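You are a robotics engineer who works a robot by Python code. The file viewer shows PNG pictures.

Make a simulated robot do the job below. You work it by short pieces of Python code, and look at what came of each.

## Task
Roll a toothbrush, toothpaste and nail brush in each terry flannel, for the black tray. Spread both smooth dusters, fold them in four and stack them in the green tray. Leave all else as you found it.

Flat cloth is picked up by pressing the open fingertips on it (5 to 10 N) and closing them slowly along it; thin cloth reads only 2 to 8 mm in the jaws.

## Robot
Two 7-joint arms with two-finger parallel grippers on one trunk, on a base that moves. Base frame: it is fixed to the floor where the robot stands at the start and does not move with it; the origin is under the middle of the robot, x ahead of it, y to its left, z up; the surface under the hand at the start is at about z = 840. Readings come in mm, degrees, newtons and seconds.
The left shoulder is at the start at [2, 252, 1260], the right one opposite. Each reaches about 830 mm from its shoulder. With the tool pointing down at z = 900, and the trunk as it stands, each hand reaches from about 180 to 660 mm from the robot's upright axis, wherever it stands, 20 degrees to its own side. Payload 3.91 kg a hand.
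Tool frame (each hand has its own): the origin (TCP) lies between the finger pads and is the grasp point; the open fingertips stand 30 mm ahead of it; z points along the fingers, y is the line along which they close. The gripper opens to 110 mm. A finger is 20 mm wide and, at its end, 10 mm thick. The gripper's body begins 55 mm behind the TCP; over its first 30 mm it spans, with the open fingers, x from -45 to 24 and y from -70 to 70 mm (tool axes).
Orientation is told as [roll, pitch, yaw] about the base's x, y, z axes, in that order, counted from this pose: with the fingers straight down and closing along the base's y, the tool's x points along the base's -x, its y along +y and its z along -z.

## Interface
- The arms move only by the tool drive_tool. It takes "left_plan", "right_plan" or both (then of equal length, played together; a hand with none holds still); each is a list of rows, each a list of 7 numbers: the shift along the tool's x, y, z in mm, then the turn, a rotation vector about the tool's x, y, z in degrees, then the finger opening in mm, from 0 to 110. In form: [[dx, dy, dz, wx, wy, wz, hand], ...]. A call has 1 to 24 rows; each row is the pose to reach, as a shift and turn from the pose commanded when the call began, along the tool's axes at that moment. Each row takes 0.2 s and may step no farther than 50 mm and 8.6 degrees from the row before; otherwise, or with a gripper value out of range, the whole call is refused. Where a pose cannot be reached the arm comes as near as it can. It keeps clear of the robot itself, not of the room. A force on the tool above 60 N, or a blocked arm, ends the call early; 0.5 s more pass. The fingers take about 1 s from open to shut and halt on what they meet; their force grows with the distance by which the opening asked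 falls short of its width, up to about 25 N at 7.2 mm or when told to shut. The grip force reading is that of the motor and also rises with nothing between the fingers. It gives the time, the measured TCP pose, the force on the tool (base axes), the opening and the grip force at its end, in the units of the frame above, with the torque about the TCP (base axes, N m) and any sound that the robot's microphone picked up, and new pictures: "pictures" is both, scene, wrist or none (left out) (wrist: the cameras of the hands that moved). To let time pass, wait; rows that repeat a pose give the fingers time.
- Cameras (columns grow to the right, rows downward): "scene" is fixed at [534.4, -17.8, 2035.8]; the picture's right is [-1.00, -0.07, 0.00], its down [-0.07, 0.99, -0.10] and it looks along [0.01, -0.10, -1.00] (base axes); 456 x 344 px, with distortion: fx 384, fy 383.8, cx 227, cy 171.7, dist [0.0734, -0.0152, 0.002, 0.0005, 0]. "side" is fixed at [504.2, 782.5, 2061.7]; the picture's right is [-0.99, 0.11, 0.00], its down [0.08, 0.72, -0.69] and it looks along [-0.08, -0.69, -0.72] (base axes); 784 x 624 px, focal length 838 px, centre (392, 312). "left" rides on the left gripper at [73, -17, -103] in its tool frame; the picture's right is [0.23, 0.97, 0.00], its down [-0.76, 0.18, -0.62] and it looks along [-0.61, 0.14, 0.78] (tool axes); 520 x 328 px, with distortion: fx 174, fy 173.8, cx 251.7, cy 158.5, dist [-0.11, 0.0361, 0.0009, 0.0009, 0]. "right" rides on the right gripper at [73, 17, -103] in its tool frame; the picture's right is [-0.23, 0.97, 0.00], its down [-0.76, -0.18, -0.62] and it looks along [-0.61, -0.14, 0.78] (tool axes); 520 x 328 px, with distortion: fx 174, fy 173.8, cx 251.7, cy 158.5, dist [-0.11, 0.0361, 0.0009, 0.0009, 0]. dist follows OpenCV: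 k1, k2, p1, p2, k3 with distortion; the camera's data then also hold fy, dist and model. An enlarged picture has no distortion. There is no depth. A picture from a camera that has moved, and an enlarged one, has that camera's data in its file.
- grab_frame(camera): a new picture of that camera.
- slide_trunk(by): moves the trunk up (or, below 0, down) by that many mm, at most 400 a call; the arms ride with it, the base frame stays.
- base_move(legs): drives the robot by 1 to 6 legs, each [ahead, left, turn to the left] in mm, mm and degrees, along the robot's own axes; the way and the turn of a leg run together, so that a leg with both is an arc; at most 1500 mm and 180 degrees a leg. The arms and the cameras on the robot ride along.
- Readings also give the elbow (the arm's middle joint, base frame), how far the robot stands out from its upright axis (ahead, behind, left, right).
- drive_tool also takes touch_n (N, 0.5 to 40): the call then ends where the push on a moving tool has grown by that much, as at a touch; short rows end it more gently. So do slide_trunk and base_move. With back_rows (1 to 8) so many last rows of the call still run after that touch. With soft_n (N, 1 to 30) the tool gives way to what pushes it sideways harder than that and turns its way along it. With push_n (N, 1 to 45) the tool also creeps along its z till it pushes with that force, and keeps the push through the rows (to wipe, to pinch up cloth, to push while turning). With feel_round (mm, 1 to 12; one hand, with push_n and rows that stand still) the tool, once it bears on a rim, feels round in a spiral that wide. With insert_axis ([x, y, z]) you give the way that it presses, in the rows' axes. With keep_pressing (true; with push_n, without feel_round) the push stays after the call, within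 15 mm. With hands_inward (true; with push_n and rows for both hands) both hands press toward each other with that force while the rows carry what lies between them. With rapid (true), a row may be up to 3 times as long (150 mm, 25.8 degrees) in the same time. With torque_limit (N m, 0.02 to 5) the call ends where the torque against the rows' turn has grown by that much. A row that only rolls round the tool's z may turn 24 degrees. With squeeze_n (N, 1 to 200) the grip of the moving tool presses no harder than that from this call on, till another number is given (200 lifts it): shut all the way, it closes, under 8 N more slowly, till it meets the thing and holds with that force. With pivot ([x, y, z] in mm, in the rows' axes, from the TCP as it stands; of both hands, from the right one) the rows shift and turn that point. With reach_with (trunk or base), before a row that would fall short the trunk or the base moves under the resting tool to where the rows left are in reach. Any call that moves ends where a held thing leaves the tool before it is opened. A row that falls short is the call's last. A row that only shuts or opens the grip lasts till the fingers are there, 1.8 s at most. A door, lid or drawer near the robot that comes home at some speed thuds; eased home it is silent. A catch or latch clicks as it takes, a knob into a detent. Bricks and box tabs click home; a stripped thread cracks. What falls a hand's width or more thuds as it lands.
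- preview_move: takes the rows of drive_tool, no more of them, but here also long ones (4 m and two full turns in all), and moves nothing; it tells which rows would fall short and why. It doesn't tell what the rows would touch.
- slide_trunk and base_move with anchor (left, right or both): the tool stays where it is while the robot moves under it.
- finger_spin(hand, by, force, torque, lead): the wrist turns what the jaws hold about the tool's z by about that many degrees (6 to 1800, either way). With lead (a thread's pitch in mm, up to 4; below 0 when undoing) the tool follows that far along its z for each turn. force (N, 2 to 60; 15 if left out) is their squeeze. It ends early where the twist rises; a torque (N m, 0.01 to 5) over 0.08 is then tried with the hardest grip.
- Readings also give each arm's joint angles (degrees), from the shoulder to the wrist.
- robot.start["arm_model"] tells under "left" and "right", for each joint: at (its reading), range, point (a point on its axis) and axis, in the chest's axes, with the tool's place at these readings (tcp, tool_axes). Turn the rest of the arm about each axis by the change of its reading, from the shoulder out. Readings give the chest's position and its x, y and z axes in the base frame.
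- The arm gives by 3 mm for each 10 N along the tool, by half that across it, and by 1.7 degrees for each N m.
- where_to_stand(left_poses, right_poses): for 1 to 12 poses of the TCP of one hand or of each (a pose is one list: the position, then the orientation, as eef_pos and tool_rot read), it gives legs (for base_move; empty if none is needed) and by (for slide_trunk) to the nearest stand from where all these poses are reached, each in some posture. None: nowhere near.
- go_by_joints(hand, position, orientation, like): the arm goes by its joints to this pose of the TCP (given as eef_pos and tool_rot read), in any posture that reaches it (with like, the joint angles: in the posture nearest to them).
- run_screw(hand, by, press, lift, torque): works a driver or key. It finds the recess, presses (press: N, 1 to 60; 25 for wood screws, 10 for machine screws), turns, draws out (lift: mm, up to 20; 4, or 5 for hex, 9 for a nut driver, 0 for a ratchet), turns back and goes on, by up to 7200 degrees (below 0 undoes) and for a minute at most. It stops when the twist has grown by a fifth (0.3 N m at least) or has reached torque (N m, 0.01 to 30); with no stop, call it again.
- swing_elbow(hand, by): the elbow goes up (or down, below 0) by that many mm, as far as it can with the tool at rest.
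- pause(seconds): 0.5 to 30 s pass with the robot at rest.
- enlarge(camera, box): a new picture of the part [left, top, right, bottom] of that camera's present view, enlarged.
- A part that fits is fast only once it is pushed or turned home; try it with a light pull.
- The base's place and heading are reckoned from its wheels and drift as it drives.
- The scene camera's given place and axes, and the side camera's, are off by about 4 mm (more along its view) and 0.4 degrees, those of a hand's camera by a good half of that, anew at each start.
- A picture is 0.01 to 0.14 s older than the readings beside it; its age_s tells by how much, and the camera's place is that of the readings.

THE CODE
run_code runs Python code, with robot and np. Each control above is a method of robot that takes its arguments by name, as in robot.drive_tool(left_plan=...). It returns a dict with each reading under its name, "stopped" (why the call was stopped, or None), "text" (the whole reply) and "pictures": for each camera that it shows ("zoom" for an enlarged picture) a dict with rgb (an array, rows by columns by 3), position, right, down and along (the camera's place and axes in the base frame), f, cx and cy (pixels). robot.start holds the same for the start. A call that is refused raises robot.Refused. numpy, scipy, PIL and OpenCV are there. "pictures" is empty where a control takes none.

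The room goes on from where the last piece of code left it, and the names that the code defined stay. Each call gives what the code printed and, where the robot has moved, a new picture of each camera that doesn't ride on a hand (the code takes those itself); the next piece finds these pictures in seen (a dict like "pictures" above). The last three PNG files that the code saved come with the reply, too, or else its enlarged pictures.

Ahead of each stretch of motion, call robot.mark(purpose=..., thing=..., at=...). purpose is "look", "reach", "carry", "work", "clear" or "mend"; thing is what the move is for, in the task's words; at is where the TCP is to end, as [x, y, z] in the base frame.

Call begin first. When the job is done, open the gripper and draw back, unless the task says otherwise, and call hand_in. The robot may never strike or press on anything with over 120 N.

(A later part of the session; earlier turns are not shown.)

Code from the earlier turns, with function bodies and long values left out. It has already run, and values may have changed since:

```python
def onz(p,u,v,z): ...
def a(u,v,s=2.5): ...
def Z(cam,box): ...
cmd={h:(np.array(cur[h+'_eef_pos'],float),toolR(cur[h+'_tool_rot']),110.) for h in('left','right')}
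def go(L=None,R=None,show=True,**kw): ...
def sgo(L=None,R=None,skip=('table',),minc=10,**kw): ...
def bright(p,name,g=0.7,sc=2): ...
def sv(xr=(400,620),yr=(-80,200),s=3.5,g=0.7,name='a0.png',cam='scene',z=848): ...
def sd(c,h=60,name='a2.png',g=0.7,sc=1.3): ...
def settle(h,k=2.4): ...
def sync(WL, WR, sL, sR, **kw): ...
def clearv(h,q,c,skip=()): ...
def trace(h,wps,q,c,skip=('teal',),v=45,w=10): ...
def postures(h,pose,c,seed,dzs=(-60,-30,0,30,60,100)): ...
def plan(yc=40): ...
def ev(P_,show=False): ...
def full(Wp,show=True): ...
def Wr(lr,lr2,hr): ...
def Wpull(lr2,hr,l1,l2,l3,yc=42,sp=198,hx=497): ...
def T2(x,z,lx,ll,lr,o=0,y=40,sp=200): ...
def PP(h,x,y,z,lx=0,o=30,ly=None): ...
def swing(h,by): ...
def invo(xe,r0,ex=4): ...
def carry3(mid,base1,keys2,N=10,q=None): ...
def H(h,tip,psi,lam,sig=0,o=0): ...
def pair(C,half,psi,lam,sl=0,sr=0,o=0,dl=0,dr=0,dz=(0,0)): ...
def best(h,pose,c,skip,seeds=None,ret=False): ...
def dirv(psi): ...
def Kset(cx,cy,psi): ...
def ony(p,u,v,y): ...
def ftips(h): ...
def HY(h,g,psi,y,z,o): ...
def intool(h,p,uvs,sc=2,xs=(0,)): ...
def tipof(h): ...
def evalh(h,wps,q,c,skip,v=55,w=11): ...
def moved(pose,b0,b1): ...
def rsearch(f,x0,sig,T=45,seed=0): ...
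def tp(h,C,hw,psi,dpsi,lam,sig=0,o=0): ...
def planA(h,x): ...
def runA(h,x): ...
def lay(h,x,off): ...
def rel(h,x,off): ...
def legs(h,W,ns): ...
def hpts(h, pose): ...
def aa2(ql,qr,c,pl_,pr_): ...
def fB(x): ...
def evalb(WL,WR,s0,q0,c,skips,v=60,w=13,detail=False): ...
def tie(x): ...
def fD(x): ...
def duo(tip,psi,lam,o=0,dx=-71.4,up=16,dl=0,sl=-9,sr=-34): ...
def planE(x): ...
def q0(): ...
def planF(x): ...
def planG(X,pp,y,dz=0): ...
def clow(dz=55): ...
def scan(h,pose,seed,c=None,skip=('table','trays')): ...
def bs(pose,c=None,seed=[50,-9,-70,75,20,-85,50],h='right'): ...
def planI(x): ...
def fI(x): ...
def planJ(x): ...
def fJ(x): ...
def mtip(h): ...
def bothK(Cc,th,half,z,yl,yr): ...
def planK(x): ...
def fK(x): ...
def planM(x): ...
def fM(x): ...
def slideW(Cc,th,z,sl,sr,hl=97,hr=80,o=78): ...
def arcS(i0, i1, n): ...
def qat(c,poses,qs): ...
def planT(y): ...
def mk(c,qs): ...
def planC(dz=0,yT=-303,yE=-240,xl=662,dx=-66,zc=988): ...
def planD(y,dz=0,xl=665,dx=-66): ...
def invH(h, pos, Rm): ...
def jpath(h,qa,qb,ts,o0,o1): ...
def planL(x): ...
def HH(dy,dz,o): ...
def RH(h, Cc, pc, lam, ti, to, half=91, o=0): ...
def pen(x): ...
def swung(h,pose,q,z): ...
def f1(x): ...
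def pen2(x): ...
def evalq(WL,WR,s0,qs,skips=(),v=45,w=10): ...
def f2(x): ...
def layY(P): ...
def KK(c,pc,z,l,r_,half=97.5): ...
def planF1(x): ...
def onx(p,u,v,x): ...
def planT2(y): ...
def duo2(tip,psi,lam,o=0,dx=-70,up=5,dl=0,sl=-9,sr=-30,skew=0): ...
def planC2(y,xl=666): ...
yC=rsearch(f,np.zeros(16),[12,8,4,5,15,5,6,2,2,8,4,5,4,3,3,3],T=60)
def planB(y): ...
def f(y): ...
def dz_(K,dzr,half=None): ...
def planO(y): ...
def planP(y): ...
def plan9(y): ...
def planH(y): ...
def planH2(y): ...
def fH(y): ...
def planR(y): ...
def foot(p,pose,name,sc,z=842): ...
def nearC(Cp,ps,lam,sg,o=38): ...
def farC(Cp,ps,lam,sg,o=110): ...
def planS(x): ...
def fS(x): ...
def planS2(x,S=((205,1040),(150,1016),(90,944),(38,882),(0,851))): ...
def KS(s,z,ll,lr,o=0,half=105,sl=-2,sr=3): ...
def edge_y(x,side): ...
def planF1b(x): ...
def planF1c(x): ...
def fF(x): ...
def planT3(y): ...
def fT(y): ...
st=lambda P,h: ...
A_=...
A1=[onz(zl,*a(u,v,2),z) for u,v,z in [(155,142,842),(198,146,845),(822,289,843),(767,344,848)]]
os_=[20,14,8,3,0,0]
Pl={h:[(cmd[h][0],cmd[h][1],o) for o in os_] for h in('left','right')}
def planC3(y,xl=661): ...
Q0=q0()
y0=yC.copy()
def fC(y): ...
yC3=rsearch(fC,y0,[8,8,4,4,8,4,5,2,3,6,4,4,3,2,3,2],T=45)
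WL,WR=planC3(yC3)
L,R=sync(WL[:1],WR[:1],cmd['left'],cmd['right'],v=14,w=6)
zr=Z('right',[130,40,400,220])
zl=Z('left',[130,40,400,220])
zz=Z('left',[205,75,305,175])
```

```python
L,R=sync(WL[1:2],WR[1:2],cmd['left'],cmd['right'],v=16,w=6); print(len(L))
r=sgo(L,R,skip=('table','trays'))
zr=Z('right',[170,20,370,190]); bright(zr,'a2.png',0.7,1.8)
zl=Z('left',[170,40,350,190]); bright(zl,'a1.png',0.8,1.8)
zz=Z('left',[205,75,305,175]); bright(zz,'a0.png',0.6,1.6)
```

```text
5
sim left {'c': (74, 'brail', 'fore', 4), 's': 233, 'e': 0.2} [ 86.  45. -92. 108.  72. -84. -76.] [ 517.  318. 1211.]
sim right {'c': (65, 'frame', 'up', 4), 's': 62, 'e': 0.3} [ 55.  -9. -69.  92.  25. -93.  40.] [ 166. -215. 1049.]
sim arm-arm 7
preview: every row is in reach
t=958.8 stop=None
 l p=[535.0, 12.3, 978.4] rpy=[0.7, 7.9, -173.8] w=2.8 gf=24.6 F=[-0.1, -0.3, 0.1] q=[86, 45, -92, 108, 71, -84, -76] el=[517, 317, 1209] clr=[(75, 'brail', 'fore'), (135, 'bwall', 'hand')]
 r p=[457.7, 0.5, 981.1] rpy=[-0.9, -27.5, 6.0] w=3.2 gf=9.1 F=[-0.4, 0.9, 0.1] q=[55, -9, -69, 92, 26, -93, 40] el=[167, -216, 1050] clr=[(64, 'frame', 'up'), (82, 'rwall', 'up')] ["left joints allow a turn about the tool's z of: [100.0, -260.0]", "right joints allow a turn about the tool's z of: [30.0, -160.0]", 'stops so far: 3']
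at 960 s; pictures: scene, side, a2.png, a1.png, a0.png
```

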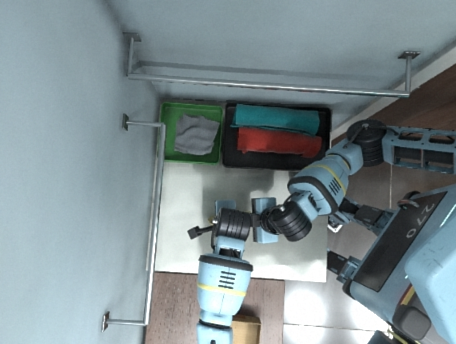

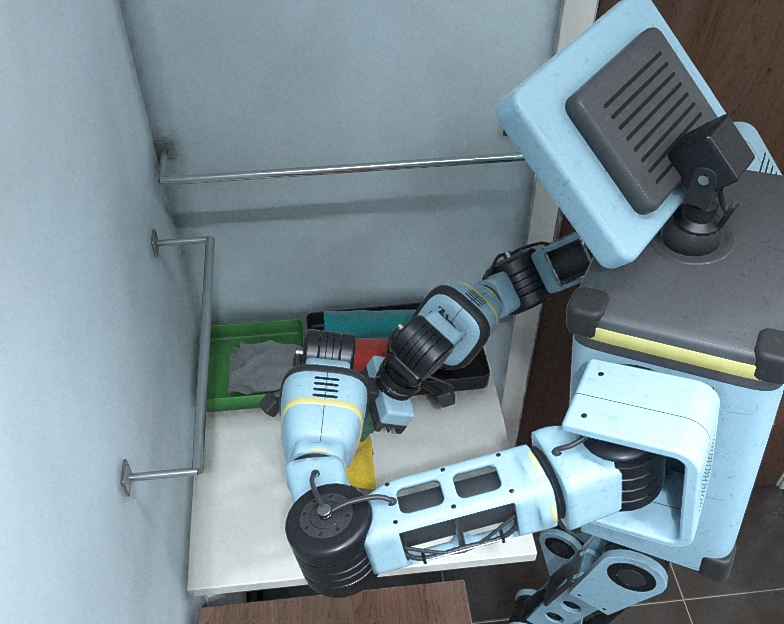

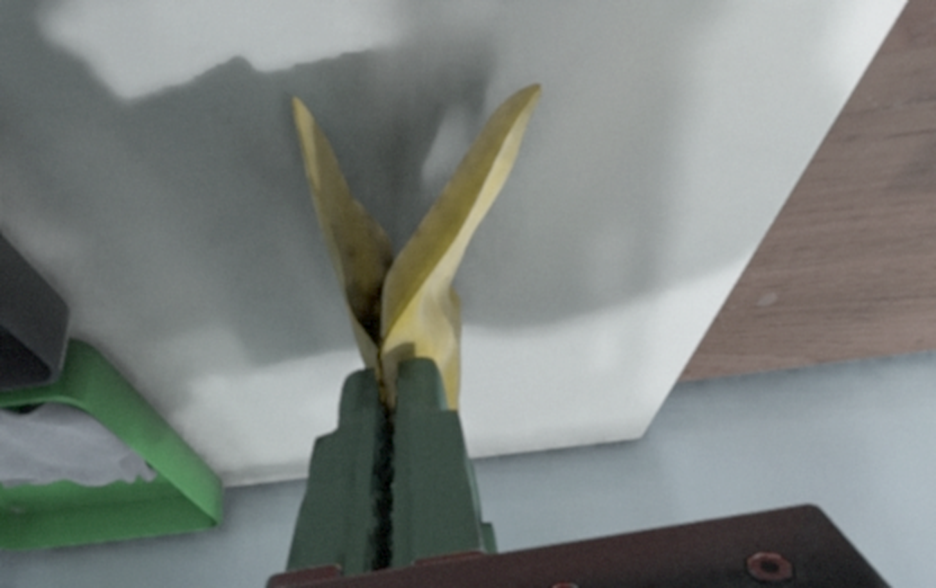

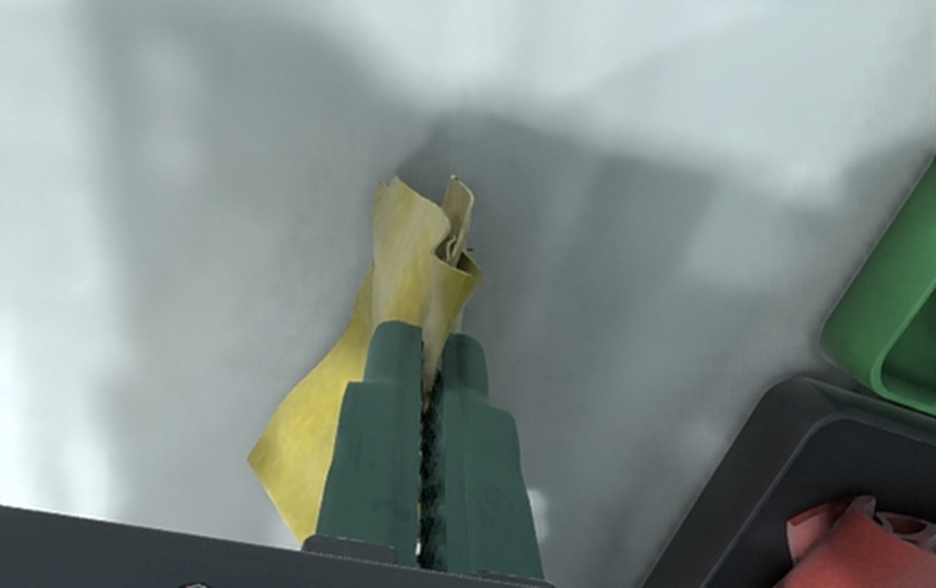

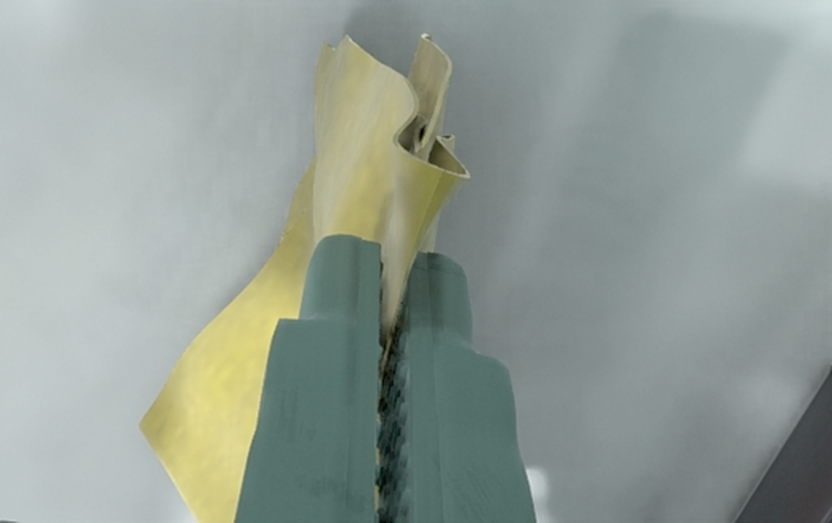

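```python
L,R=sync(WL[2:5],WR[2:5],cmd['left'],cmd['right'],v=26,w=5); print(len(L))
robot.mark(purpose='carry',thing='yellow duster',at=[float(v) for v in WL[-1][0]])
r=sgo(L,R,skip=('table','trays'))
zr=Z('right',[150,20,420,210]); bright(zr,'a2.png',0.6,1.8)
zl=Z('left',[100,30,370,210]); bright(zl,'a1.png',0.7,1.8)
p=sd([630,-290,900],h=90,name='a0.png',g=0.8,sc=1.0)
```

```text
18
sim left {'c': (17, 'bwall', 'hand', 17), 's': 152, 'e': 0.2} [  70.   10.  -67.   43.   94.  -24. -136.] [ 458.  136. 1119.]
sim right {'c': (22, 'frame', 'up', 9), 's': 85, 'e': 0} [ 73.  -6. -92.  53.  -1. -80.  26.] [ 203. -253. 1125.]
sim arm-arm -1
preview: every row is in reach
t=964.6 stop=None
 l p=[656.1, -285.8, 972.8] rpy=[62.1, 5.6, -170.8] w=2.8 gf=24.6 F=[-0.5, 0.0, 0.8] q=[70, 9, -66, 42, 93, -25, -136] el=[457, 134, 1119] clr=[(17, 'bwall', 'hand'), (71, 'trays', 'hand')]
 r p=[576.5, -281.8, 974.9] rpy=[-68.6, -13.5, 29.2] w=3.2 gf=8.5 F=[0.2, 0.6, -0.1] q=[72, -7, -91, 52, -2, -80, 25] el=[202, -252, 1122] clr=[(30, 'frame', 'up'), (46, 'rwall', 'up')] ["left joints allow a turn about the tool's z of: [30.0, -340.0]", "right joints allow a turn about the tool's z of: [140.0, -160.0]", 'stops so far: 3']
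at 965 s; pictures: scene, side, a2.png, a1.png, a0.png
```

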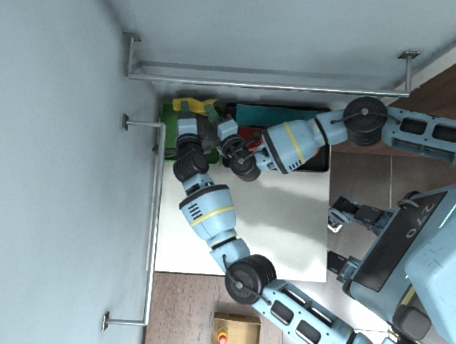

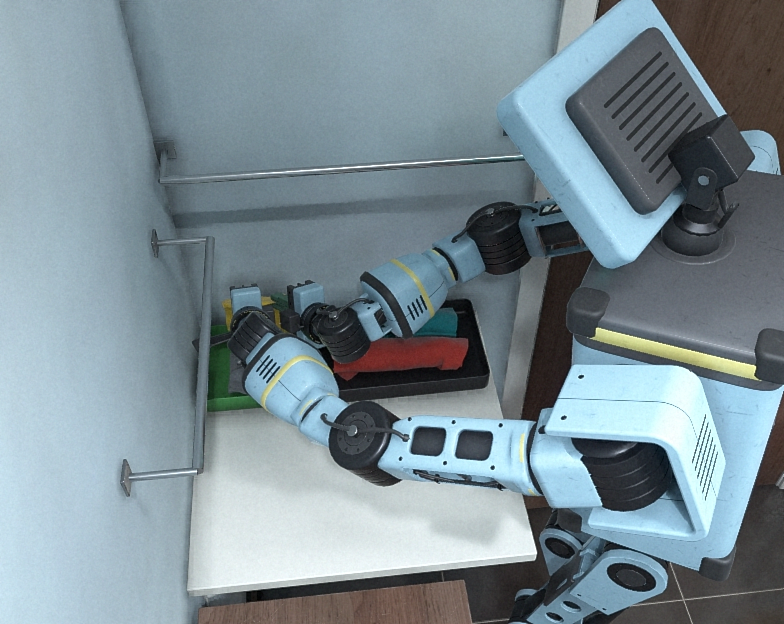

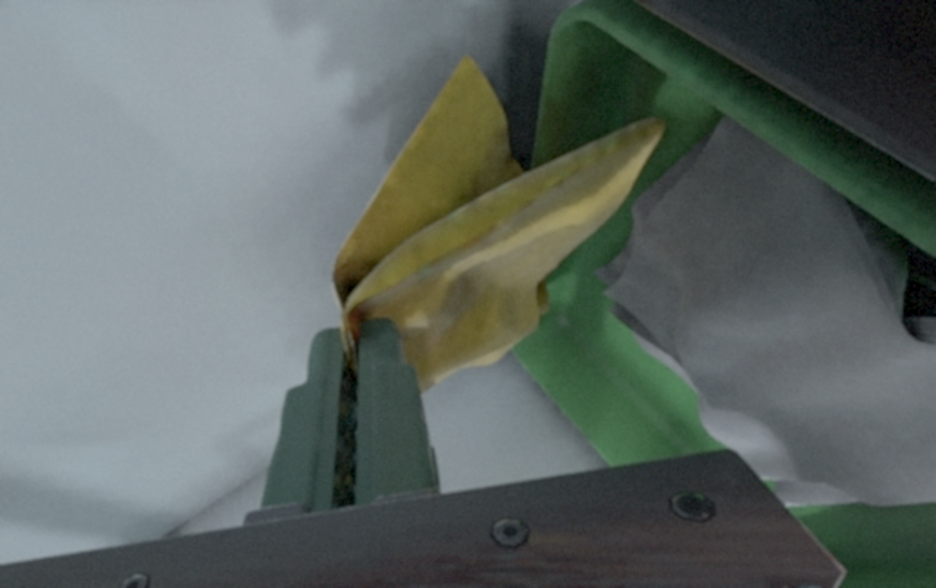

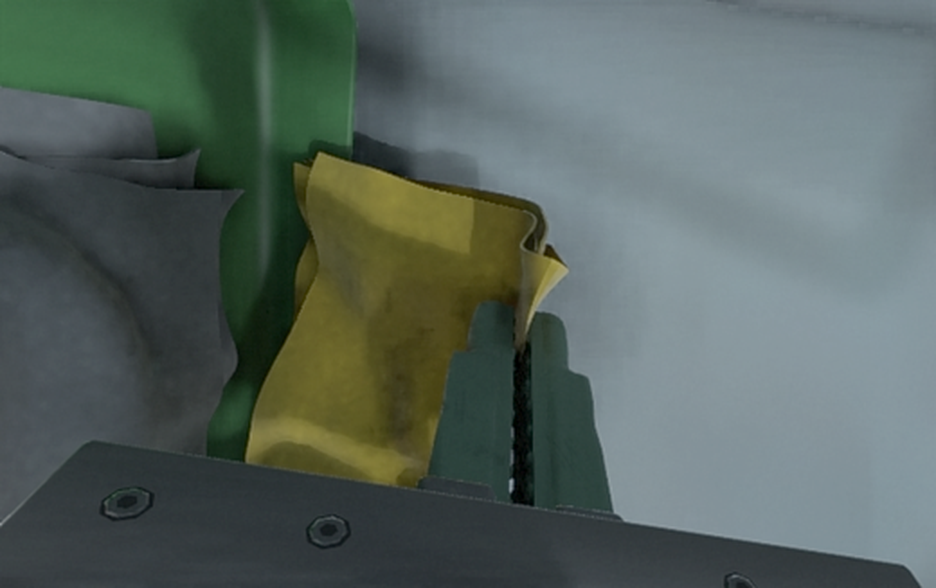

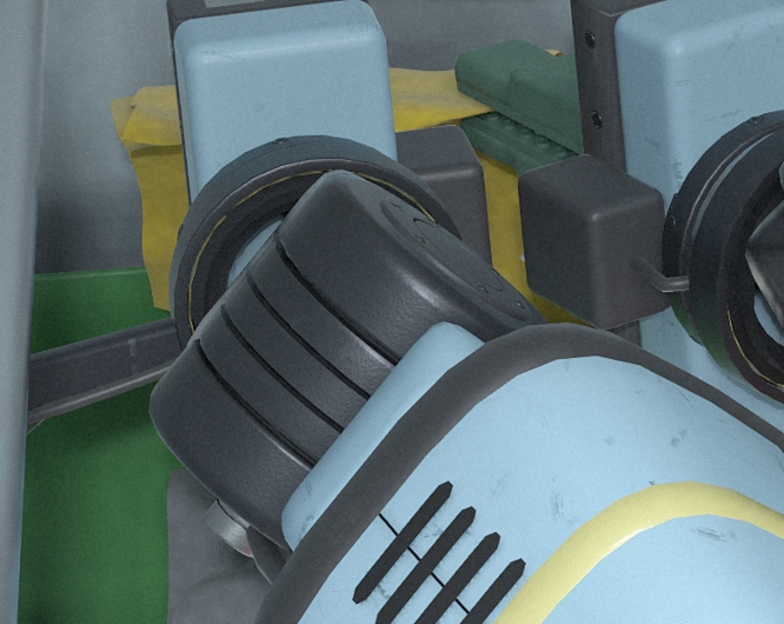

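```python
p3=sv((530,750),(-380,-160),4,name='a0.png',z=890,g=0.55)
tl,tr=mtip('left'),mtip('right'); print(tl,tr)
def atlen(p,u,v,tip,Ls):
    P0=np.array(p['position']); dd=onz(p,u,v,842)-P0; dd/=np.linalg.norm(dd); out=[]
    for Lx in Ls:
        b=dd@(P0-tip); c=((P0-tip)**2).sum()-Lx**2; t=-b+np.sqrt(max(0,b*b-c)); out.append((P0+t*dd).round().tolist())
    return out
print('bottom fold tip',atlen(zr,*a(663,125,1.8),tr,(90,98,106)))
print('top fold tip',atlen(zr,*a(467,58,1.8),tr,(90,98,106)))
print('bottom hem inner',atlen(zl,*a(295,165,1.8),tl,(95,103)),'outer',atlen(zl,*a(318,153,1.8),tl,(80,90)))
print('grey corner',onz(zl,*a(243,190,1.8),850),onz(zr,*a(728,120,1.8),848),onz(zr,*a(600,272,1.8),850))
```

```text
[ 661.69116191 -311.7528985   958.82910283] [ 592.35737067 -304.93551639  964.25614371]
bottom fold tip [[556.0, -290.0, 883.0], [571.0, -299.0, 869.0], [581.0, -305.0, 859.0]]
top fold tip [[566.0, -352.0, 892.0], [574.0, -361.0, 886.0], [581.0, -369.0, 880.0]]
bottom hem inner [[690.0, -317.0, 868.0], [689.0, -324.0, 860.0]] outer [[696.0, -308.0, 887.0], [695.0, -319.0, 875.0]]
grey corner [ 677.86541555 -312.14770946  850.        ] [ 579.40129717 -294.02374991  848.        ] [ 665.58918811 -312.96383114  850.        ]
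at 965 s; pictures: a0.png
```

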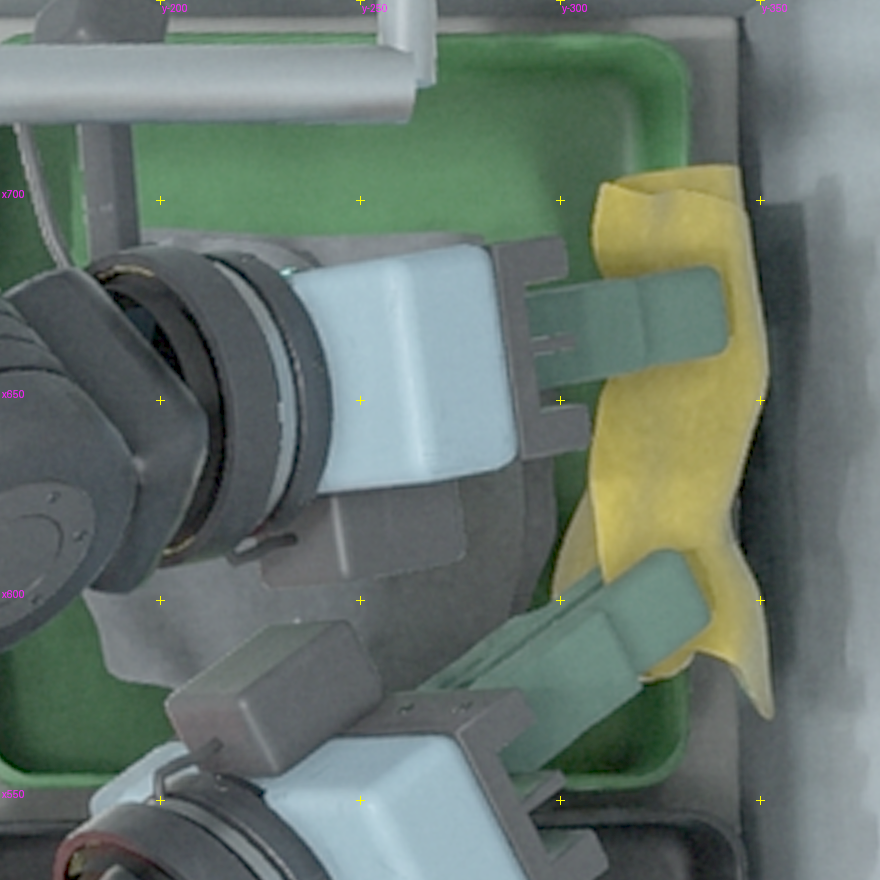

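```python
def planC4(y,xl=661):
    D=lambda P,ps,lam,up,dl,sl,sr,sk: duo2(P,ps,lam,dx=-69,up=up,dl=dl,sl=sl,sr=sr,skew=sk)
    sl=-12.5; sr=-34
    K=[D([xl,-311,940],-85+y[0],-63+y[1],7,-2,sl,sr,0),
       D([xl,-280,930],-88,-59+y[1],7,-1,sl,sr,0),
       D([xl,-250,910],-91,-52+y[2],7,1,sl,sr,0),
       D([xl,-227,888],-92,-45+y[3],6,5,sl,sr+1,0),
       D([xl,-211,874],-92,-39+y[3],5,8,sl,sr+2,0)]
    return [k[0] for k in K],[k[1] for k in K]
WL,WR=planC4(np.zeros(4))
o,q=evalb(WL,WR,cmd,q0(),None,('table','trays'),v=45,w=10,detail=True)
def lowpts(h,pose):
    pos,R_,o=pose; P=[pos+R_@[x,y_,z] for x in(-45,24) for y_ in(-70,70) for z in(-55,-85)]+[pos+R_@[x,y_,z] for x in(-10,10) for y_ in(-(o/2+10),o/2+10) for z in(30,)]+[pos+R_@[x,y_,z] for x in(-13,13) for y_ in(-(o/2+20),o/2+20) for z in(-10,-50)]
    P=np.array(P); return P[np.argsort(P[:,2])[:5]].round().astype(int).tolist()
for k in(2,3,4): print(k,lowpts('left',WL[k]),'\n  ',lowpts('right',WR[k]))
```

```text
0 (50, 'bwall hand') (7, 'frame up') 34 [70, 10, -75, 46, 77, -15, -111] [71, -1, -93, 57, -4, -74, 25] [186, -278, 1113]
1 (43, 'bwall hand') (35, 'frame up') 34 [70, 16, -76, 52, 80, -19, -114] [70, -6, -91, 54, -2, -76, 27] [195, -251, 1109]
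2 (35, 'bwall hand') (29, 'j2') 34 [70, 19, -78, 54, 82, -26, -117] [68, -10, -87, 51, 2, -76, 29] [200, -227, 1104]
3 (33, 'bwall hand') (22, 'j2') 33 [71, 20, -81, 55, 79, -30, -115] [71, -11, -93, 49, 17, -71, 36] [209, -225, 1119]
4 (34, 'bwall hand') (26, 'j2') 33 [72, 20, -83, 55, 77, -35, -112] [70, -11, -89, 49, 21, -68, 36] [206, -227, 1115]
2 [[600, -148, 900], [651, -245, 901], [671, -242, 903], [668, -138, 909], [651, -258, 917]] 
   [[526, -154, 896], [584, -241, 903], [601, -233, 910], [510, -134, 911], [560, -210, 915]]
3 [[651, -221, 879], [671, -219, 882], [602, -124, 890], [651, -235, 894], [671, -233, 897]] 
   [[584, -216, 882], [601, -209, 890], [529, -127, 892], [583, -231, 894], [561, -187, 900]]
4 [[651, -204, 866], [671, -202, 869], [651, -220, 879], [671, -218, 882], [602, -108, 887]] 
   [[584, -199, 868], [601, -194, 877], [583, -216, 878], [600, -212, 888], [561, -173, 891]]
at 965 s; pictures: none, as the robot has not moved
```

```python
WL,WR=planC4(np.array([-2,-1,0,0.]))
o,q=evalb(WL[:2],WR[:2],cmd,q0(),None,('table','trays'),v=45,w=10,detail=True)
L,R=sync(WL[:2],WR[:2],cmd['left'],cmd['right'],v=11,w=4); print(len(L))
robot.mark(purpose='carry',thing='yellow duster',at=[float(v) for v in WL[-1][0]])
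r=sgo(L,R,skip=('table','trays'),minc=4)
zr=Z('right',[150,20,420,210]); bright(zr,'a2.png',0.6,1.8)
zl=Z('left',[100,30,370,210]); bright(zl,'a1.png',0.7,1.8)
p3=sv((530,750),(-380,-160),4,name='a0.png',z=865,g=0.55)
```

```text
0 (45, 'bwall hand') (19, 'frame up') 34 [68, 10, -70, 44, 87, -17, -126] [71, -4, -93, 55, -5, -75, 26] [191, -266, 1112]
1 (43, 'bwall hand') (37, 'frame up') 34 [69, 16, -75, 52, 81, -18, -115] [70, -7, -91, 54, -2, -76, 27] [196, -249, 1108]
6
sim left {'c': (22, 'bwall', 'hand', 0), 's': 148, 'e': 0} [  68.   16.  -74.   52.   80.  -19. -116.] [ 468.  170. 1109.]
sim right {'c': (14, 'frame', 'up', 2), 's': 109, 'e': 0.1} [ 70.  -6. -91.  54.  -2. -76.  27.] [ 196. -249. 1108.]
sim arm-arm 3
preview: every row is in reach
t=966.8 stop=None
 l p=[653.6, -254.7, 941.2] rpy=[60.4, 6.1, -166.8] w=2.8 gf=24.7 F=[0.1, -0.3, 0.3] q=[69, 16, -76, 52, 80, -18, -114] el=[469, 169, 1111] clr=[(29, 'bwall', 'hand'), (40, 'trays', 'hand')]
 r p=[574.2, -255.8, 943.8] rpy=[-64.8, -15.2, 32.3] w=3.2 gf=8.8 F=[0.2, 0.4, 0.0] q=[70, -7, -92, 53, 0, -76, 27] el=[197, -248, 1111] clr=[(32, 'frame', 'up'), (35, 'black', 'hand')] ["left joints allow a turn about the tool's z of: [60.0, -320.0]", "right joints allow a turn about the tool's z of: [140.0, -160.0]", 'stops so far: 3']
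at 967 s; pictures: scene, side, a2.png, a1.png, a0.png
```

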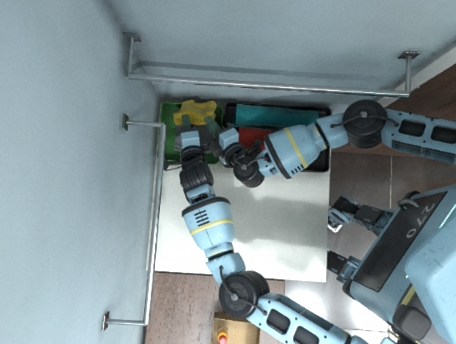

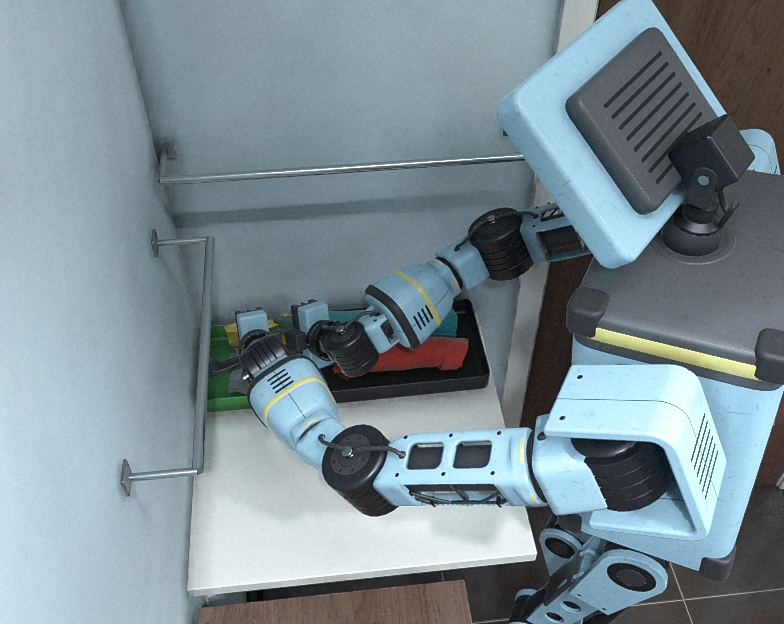

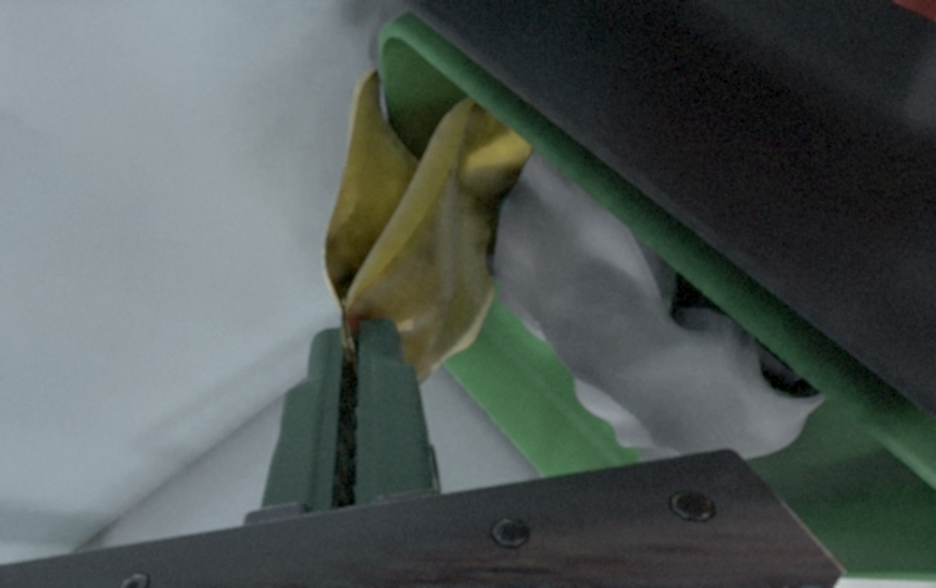

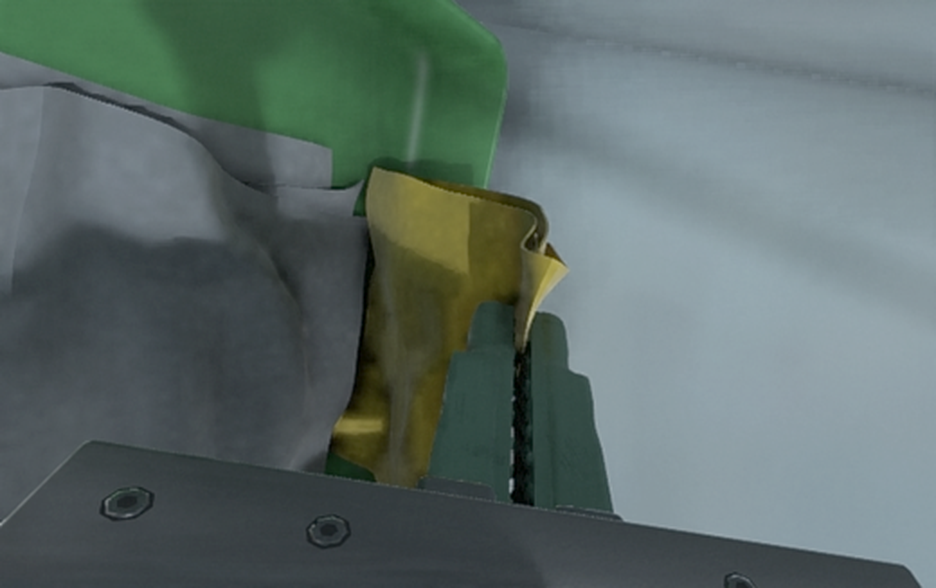

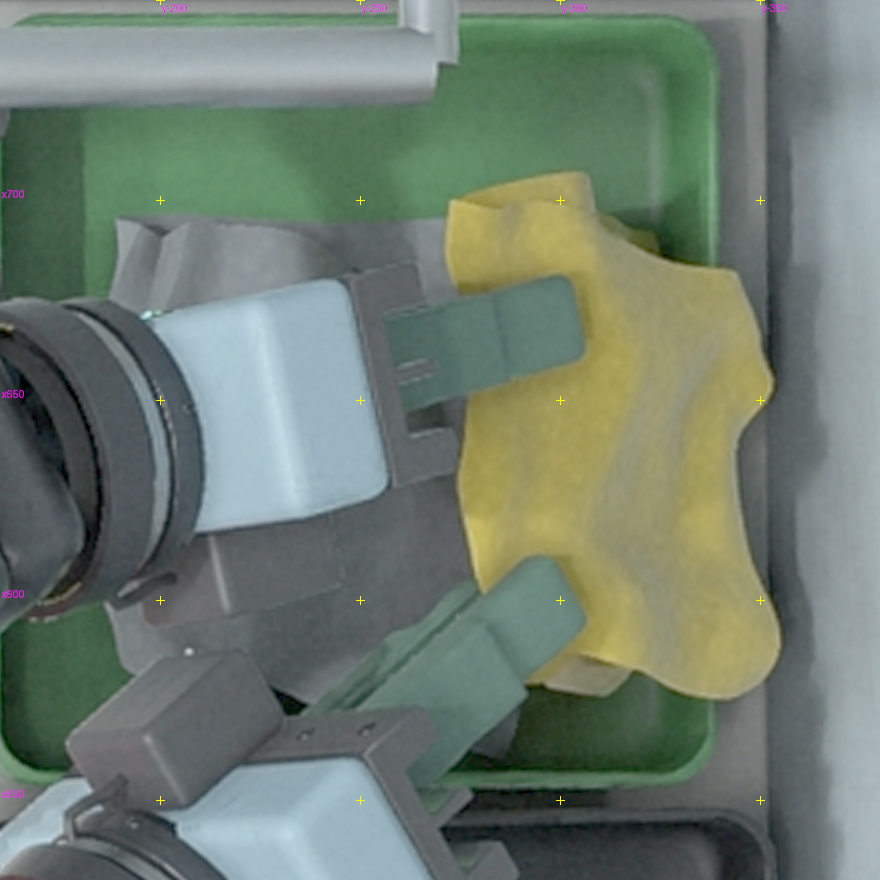

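```python
D=lambda P,ps,lam,up,dl,sr: duo2(P,ps,lam,dx=-69,up=up,dl=dl,sl=-12.5,sr=sr,skew=0)
K=[D([661,-255,929],-90,-55,7,0,-34),D([661,-233,922],-91,-50,7,2,-34),D([661,-218,899],-92,-44,6,5,-33),D([661,-210,876],-92,-39,5,8,-32)]
WL=[k[0] for k in K]; WR=[k[1] for k in K]
o,q=evalb(WL,WR,cmd,q0(),None,('table','trays'),v=45,w=10,detail=True)
L,R=sync(WL[:2],WR[:2],cmd['left'],cmd['right'],v=13,w=4); print(len(L))
r=sgo(L,R,skip=('table','trays'),minc=4)
zr=Z('right',[150,20,420,210]); bright(zr,'a2.png',0.6,1.8)
zl=Z('left',[100,30,370,210]); bright(zl,'a1.png',0.7,1.8)
p3=sv((530,750),(-380,-160),4,name='a0.png',z=865,g=0.55)
```

```text
0 (38, 'bwall hand') (36, 'j2') 34 [71, 20, -77, 57, 79, -24, -113] [70, -9, -89, 54, 2, -78, 28] [202, -236, 1112]
1 (35, 'bwall hand') (29, 'j2') 34 [72, 23, -79, 60, 77, -28, -110] [69, -10, -86, 54, 5, -78, 30] [203, -229, 1110]
2 (33, 'bwall hand') (22, 'j2') 33 [72, 23, -81, 59, 77, -32, -111] [67, -11, -82, 51, 9, -74, 31] [202, -221, 1104]
3 (34, 'bwall hand') (23, 'j2') 33 [72, 21, -83, 56, 76, -35, -112] [66, -11, -79, 49, 13, -70, 31] [199, -220, 1098]
5
sim left {'c': (20, 'bwall', 'hand', 4), 's': 169, 'e': 0.2} [  72.   23.  -79.   60.   77.  -28. -110.] [ 488.  204. 1129.]
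sim right {'c': (36, 'frame', 'up', 0), 's': 101, 'e': 0.2} [ 69. -10. -86.  54.   5. -78.  30.] [ 203. -229. 1110.]
sim arm-arm 11
preview: every row is in reach
t=968.3 stop=None
 l p=[655.4, -209.8, 938.6] rpy=[50.1, 8.2, -171.4] w=2.8 gf=24.6 F=[-0.8, -0.1, 0.4] q=[72, 23, -79, 60, 77, -29, -110] el=[487, 204, 1128] clr=[(21, 'bwall', 'hand'), (55, 'trays', 'hand')]
 r p=[575.5, -209.0, 941.8] rpy=[-52.9, -21.3, 25.3] w=3.2 gf=8.6 F=[0.0, 0.1, 0.1] q=[69, -10, -85, 53, 5, -78, 29] el=[203, -227, 1109] clr=[(51, 'black', 'hand'), (55, 'frame', 'up')] ["left joints allow a turn about the tool's z of: [60.0, -310.0]", "right joints allow a turn about the tool's z of: [120.0, -170.0]", 'stops so far: 3']
at 968 s; pictures: scene, side, a2.png, a1.png, a0.png
```

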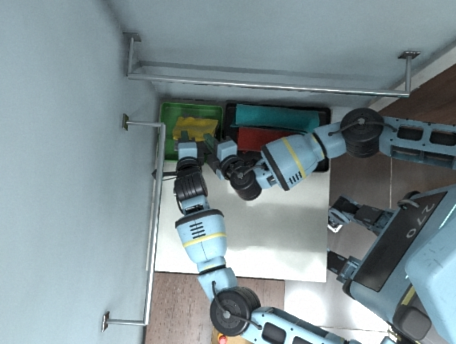

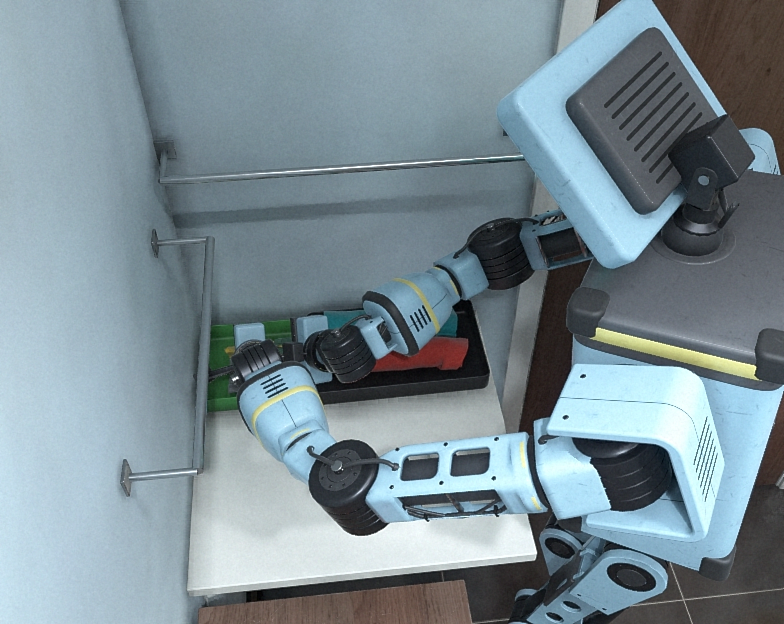

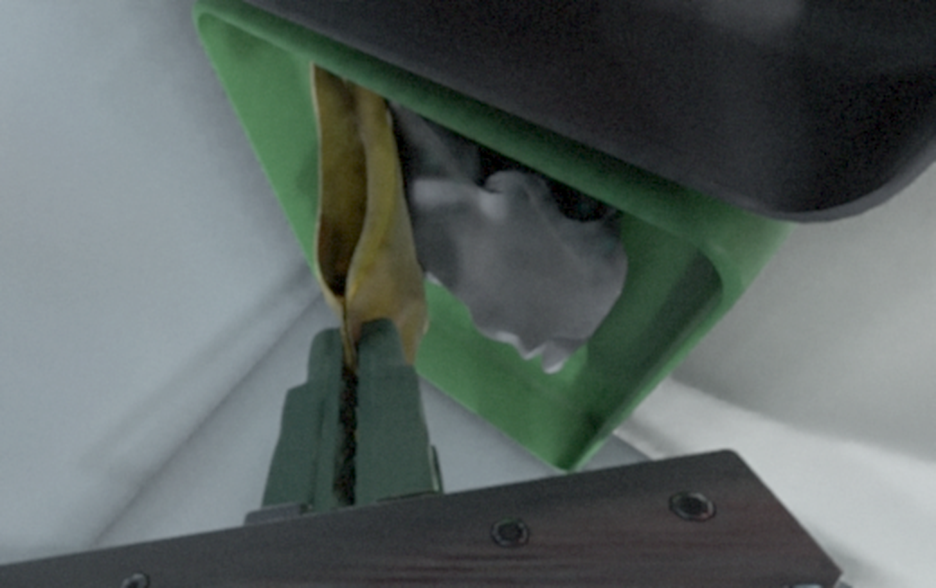

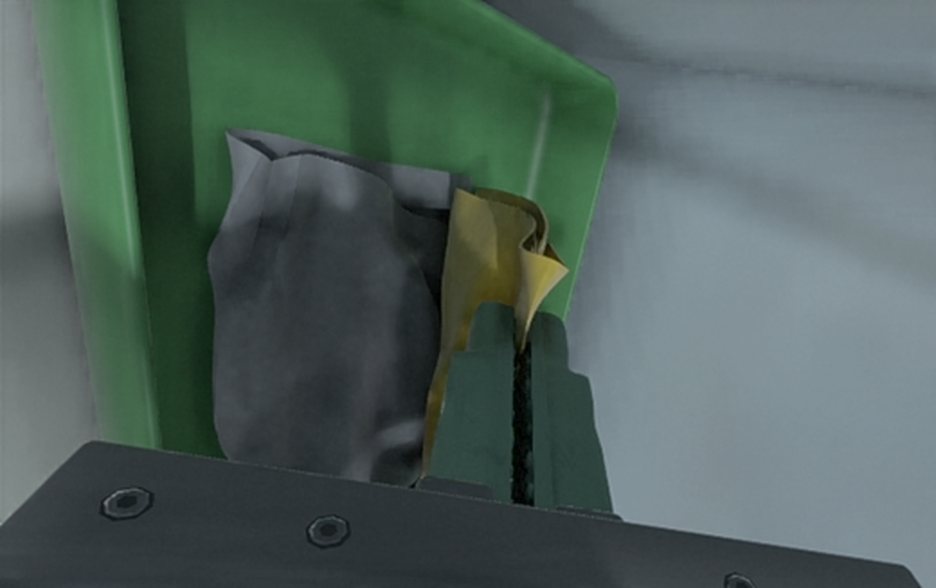

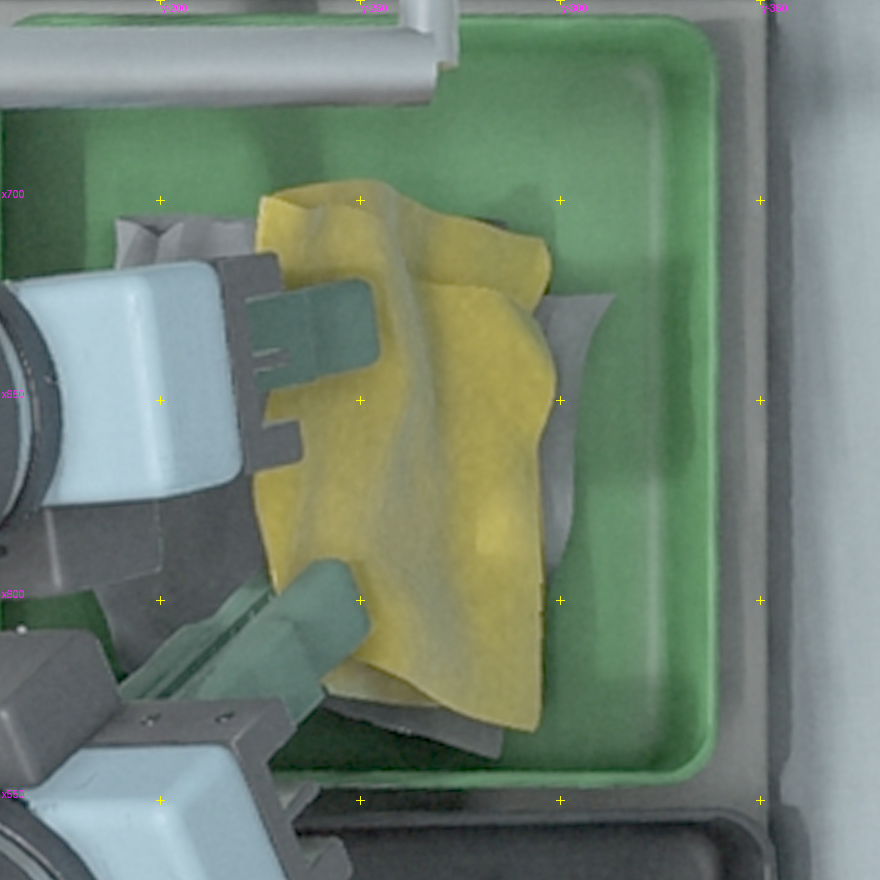

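```python
K=[D([660,-216,899],-92,-44,6,5,-33),D([660,-207,875],-92,-40,5,8,-32)]
WL=[k[0] for k in K]; WR=[k[1] for k in K]
L,R=sync(WL,WR,cmd['left'],cmd['right'],v=12,w=4); print(len(L))
r=sgo(L,R,skip=('table','trays'),minc=4,touch_n=5)
print(mtip('left'),mtip('right'))
zr=Z('right',[130,40,380,220]); bright(zr,'a2.png',0.55,1.8)
zl=Z('left',[130,40,380,220]); bright(zl,'a1.png',0.65,1.8)
p3=sv((530,750),(-360,-140),4,name='a0.png',z=862,g=0.55)
```

```text
5
sim left {'c': (19, 'bwall', 'hand', 2), 's': 181, 'e': 0.2} [  72.   22.  -82.   57.   76.  -34. -111.] [ 485.  198. 1126.]
sim right {'c': (32, 'black', 'hand', 4), 's': 93, 'e': 0.1} [ 65. -12. -79.  49.  12. -70.  31.] [ 199. -216. 1096.]
sim arm-arm 7
preview: every row is in reach
t=970.6 stop=None
 l p=[654.2, -187.9, 895.1] rpy=[40.2, 9.5, -173.9] w=2.8 gf=25.3 F=[0.2, -0.2, 0.4] q=[71, 21, -82, 56, 76, -35, -112] el=[484, 196, 1124] clr=[(20, 'bwall', 'hand'), (34, 'trays', 'hand')]
 r p=[575.3, -188.4, 899.1] rpy=[-36.5, -26.4, 16.2] w=3.2 gf=8.7 F=[-0.6, 0.6, 0.3] q=[65, -12, -78, 49, 11, -70, 31] el=[198, -215, 1095] clr=[(31, 'black', 'hand'), (35, 'trays', 'hand')] ["left joints allow a turn about the tool's z of: [60.0, -320.0]", "right joints allow a turn about the tool's z of: [80.0, -180.0]", 'stops so far: 3']
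[ 660.01813681 -206.75221402  872.50036923] [ 590.57544065 -202.54460152  877.49927869]
at 971 s; pictures: scene, side, a2.png, a1.png, a0.png
```

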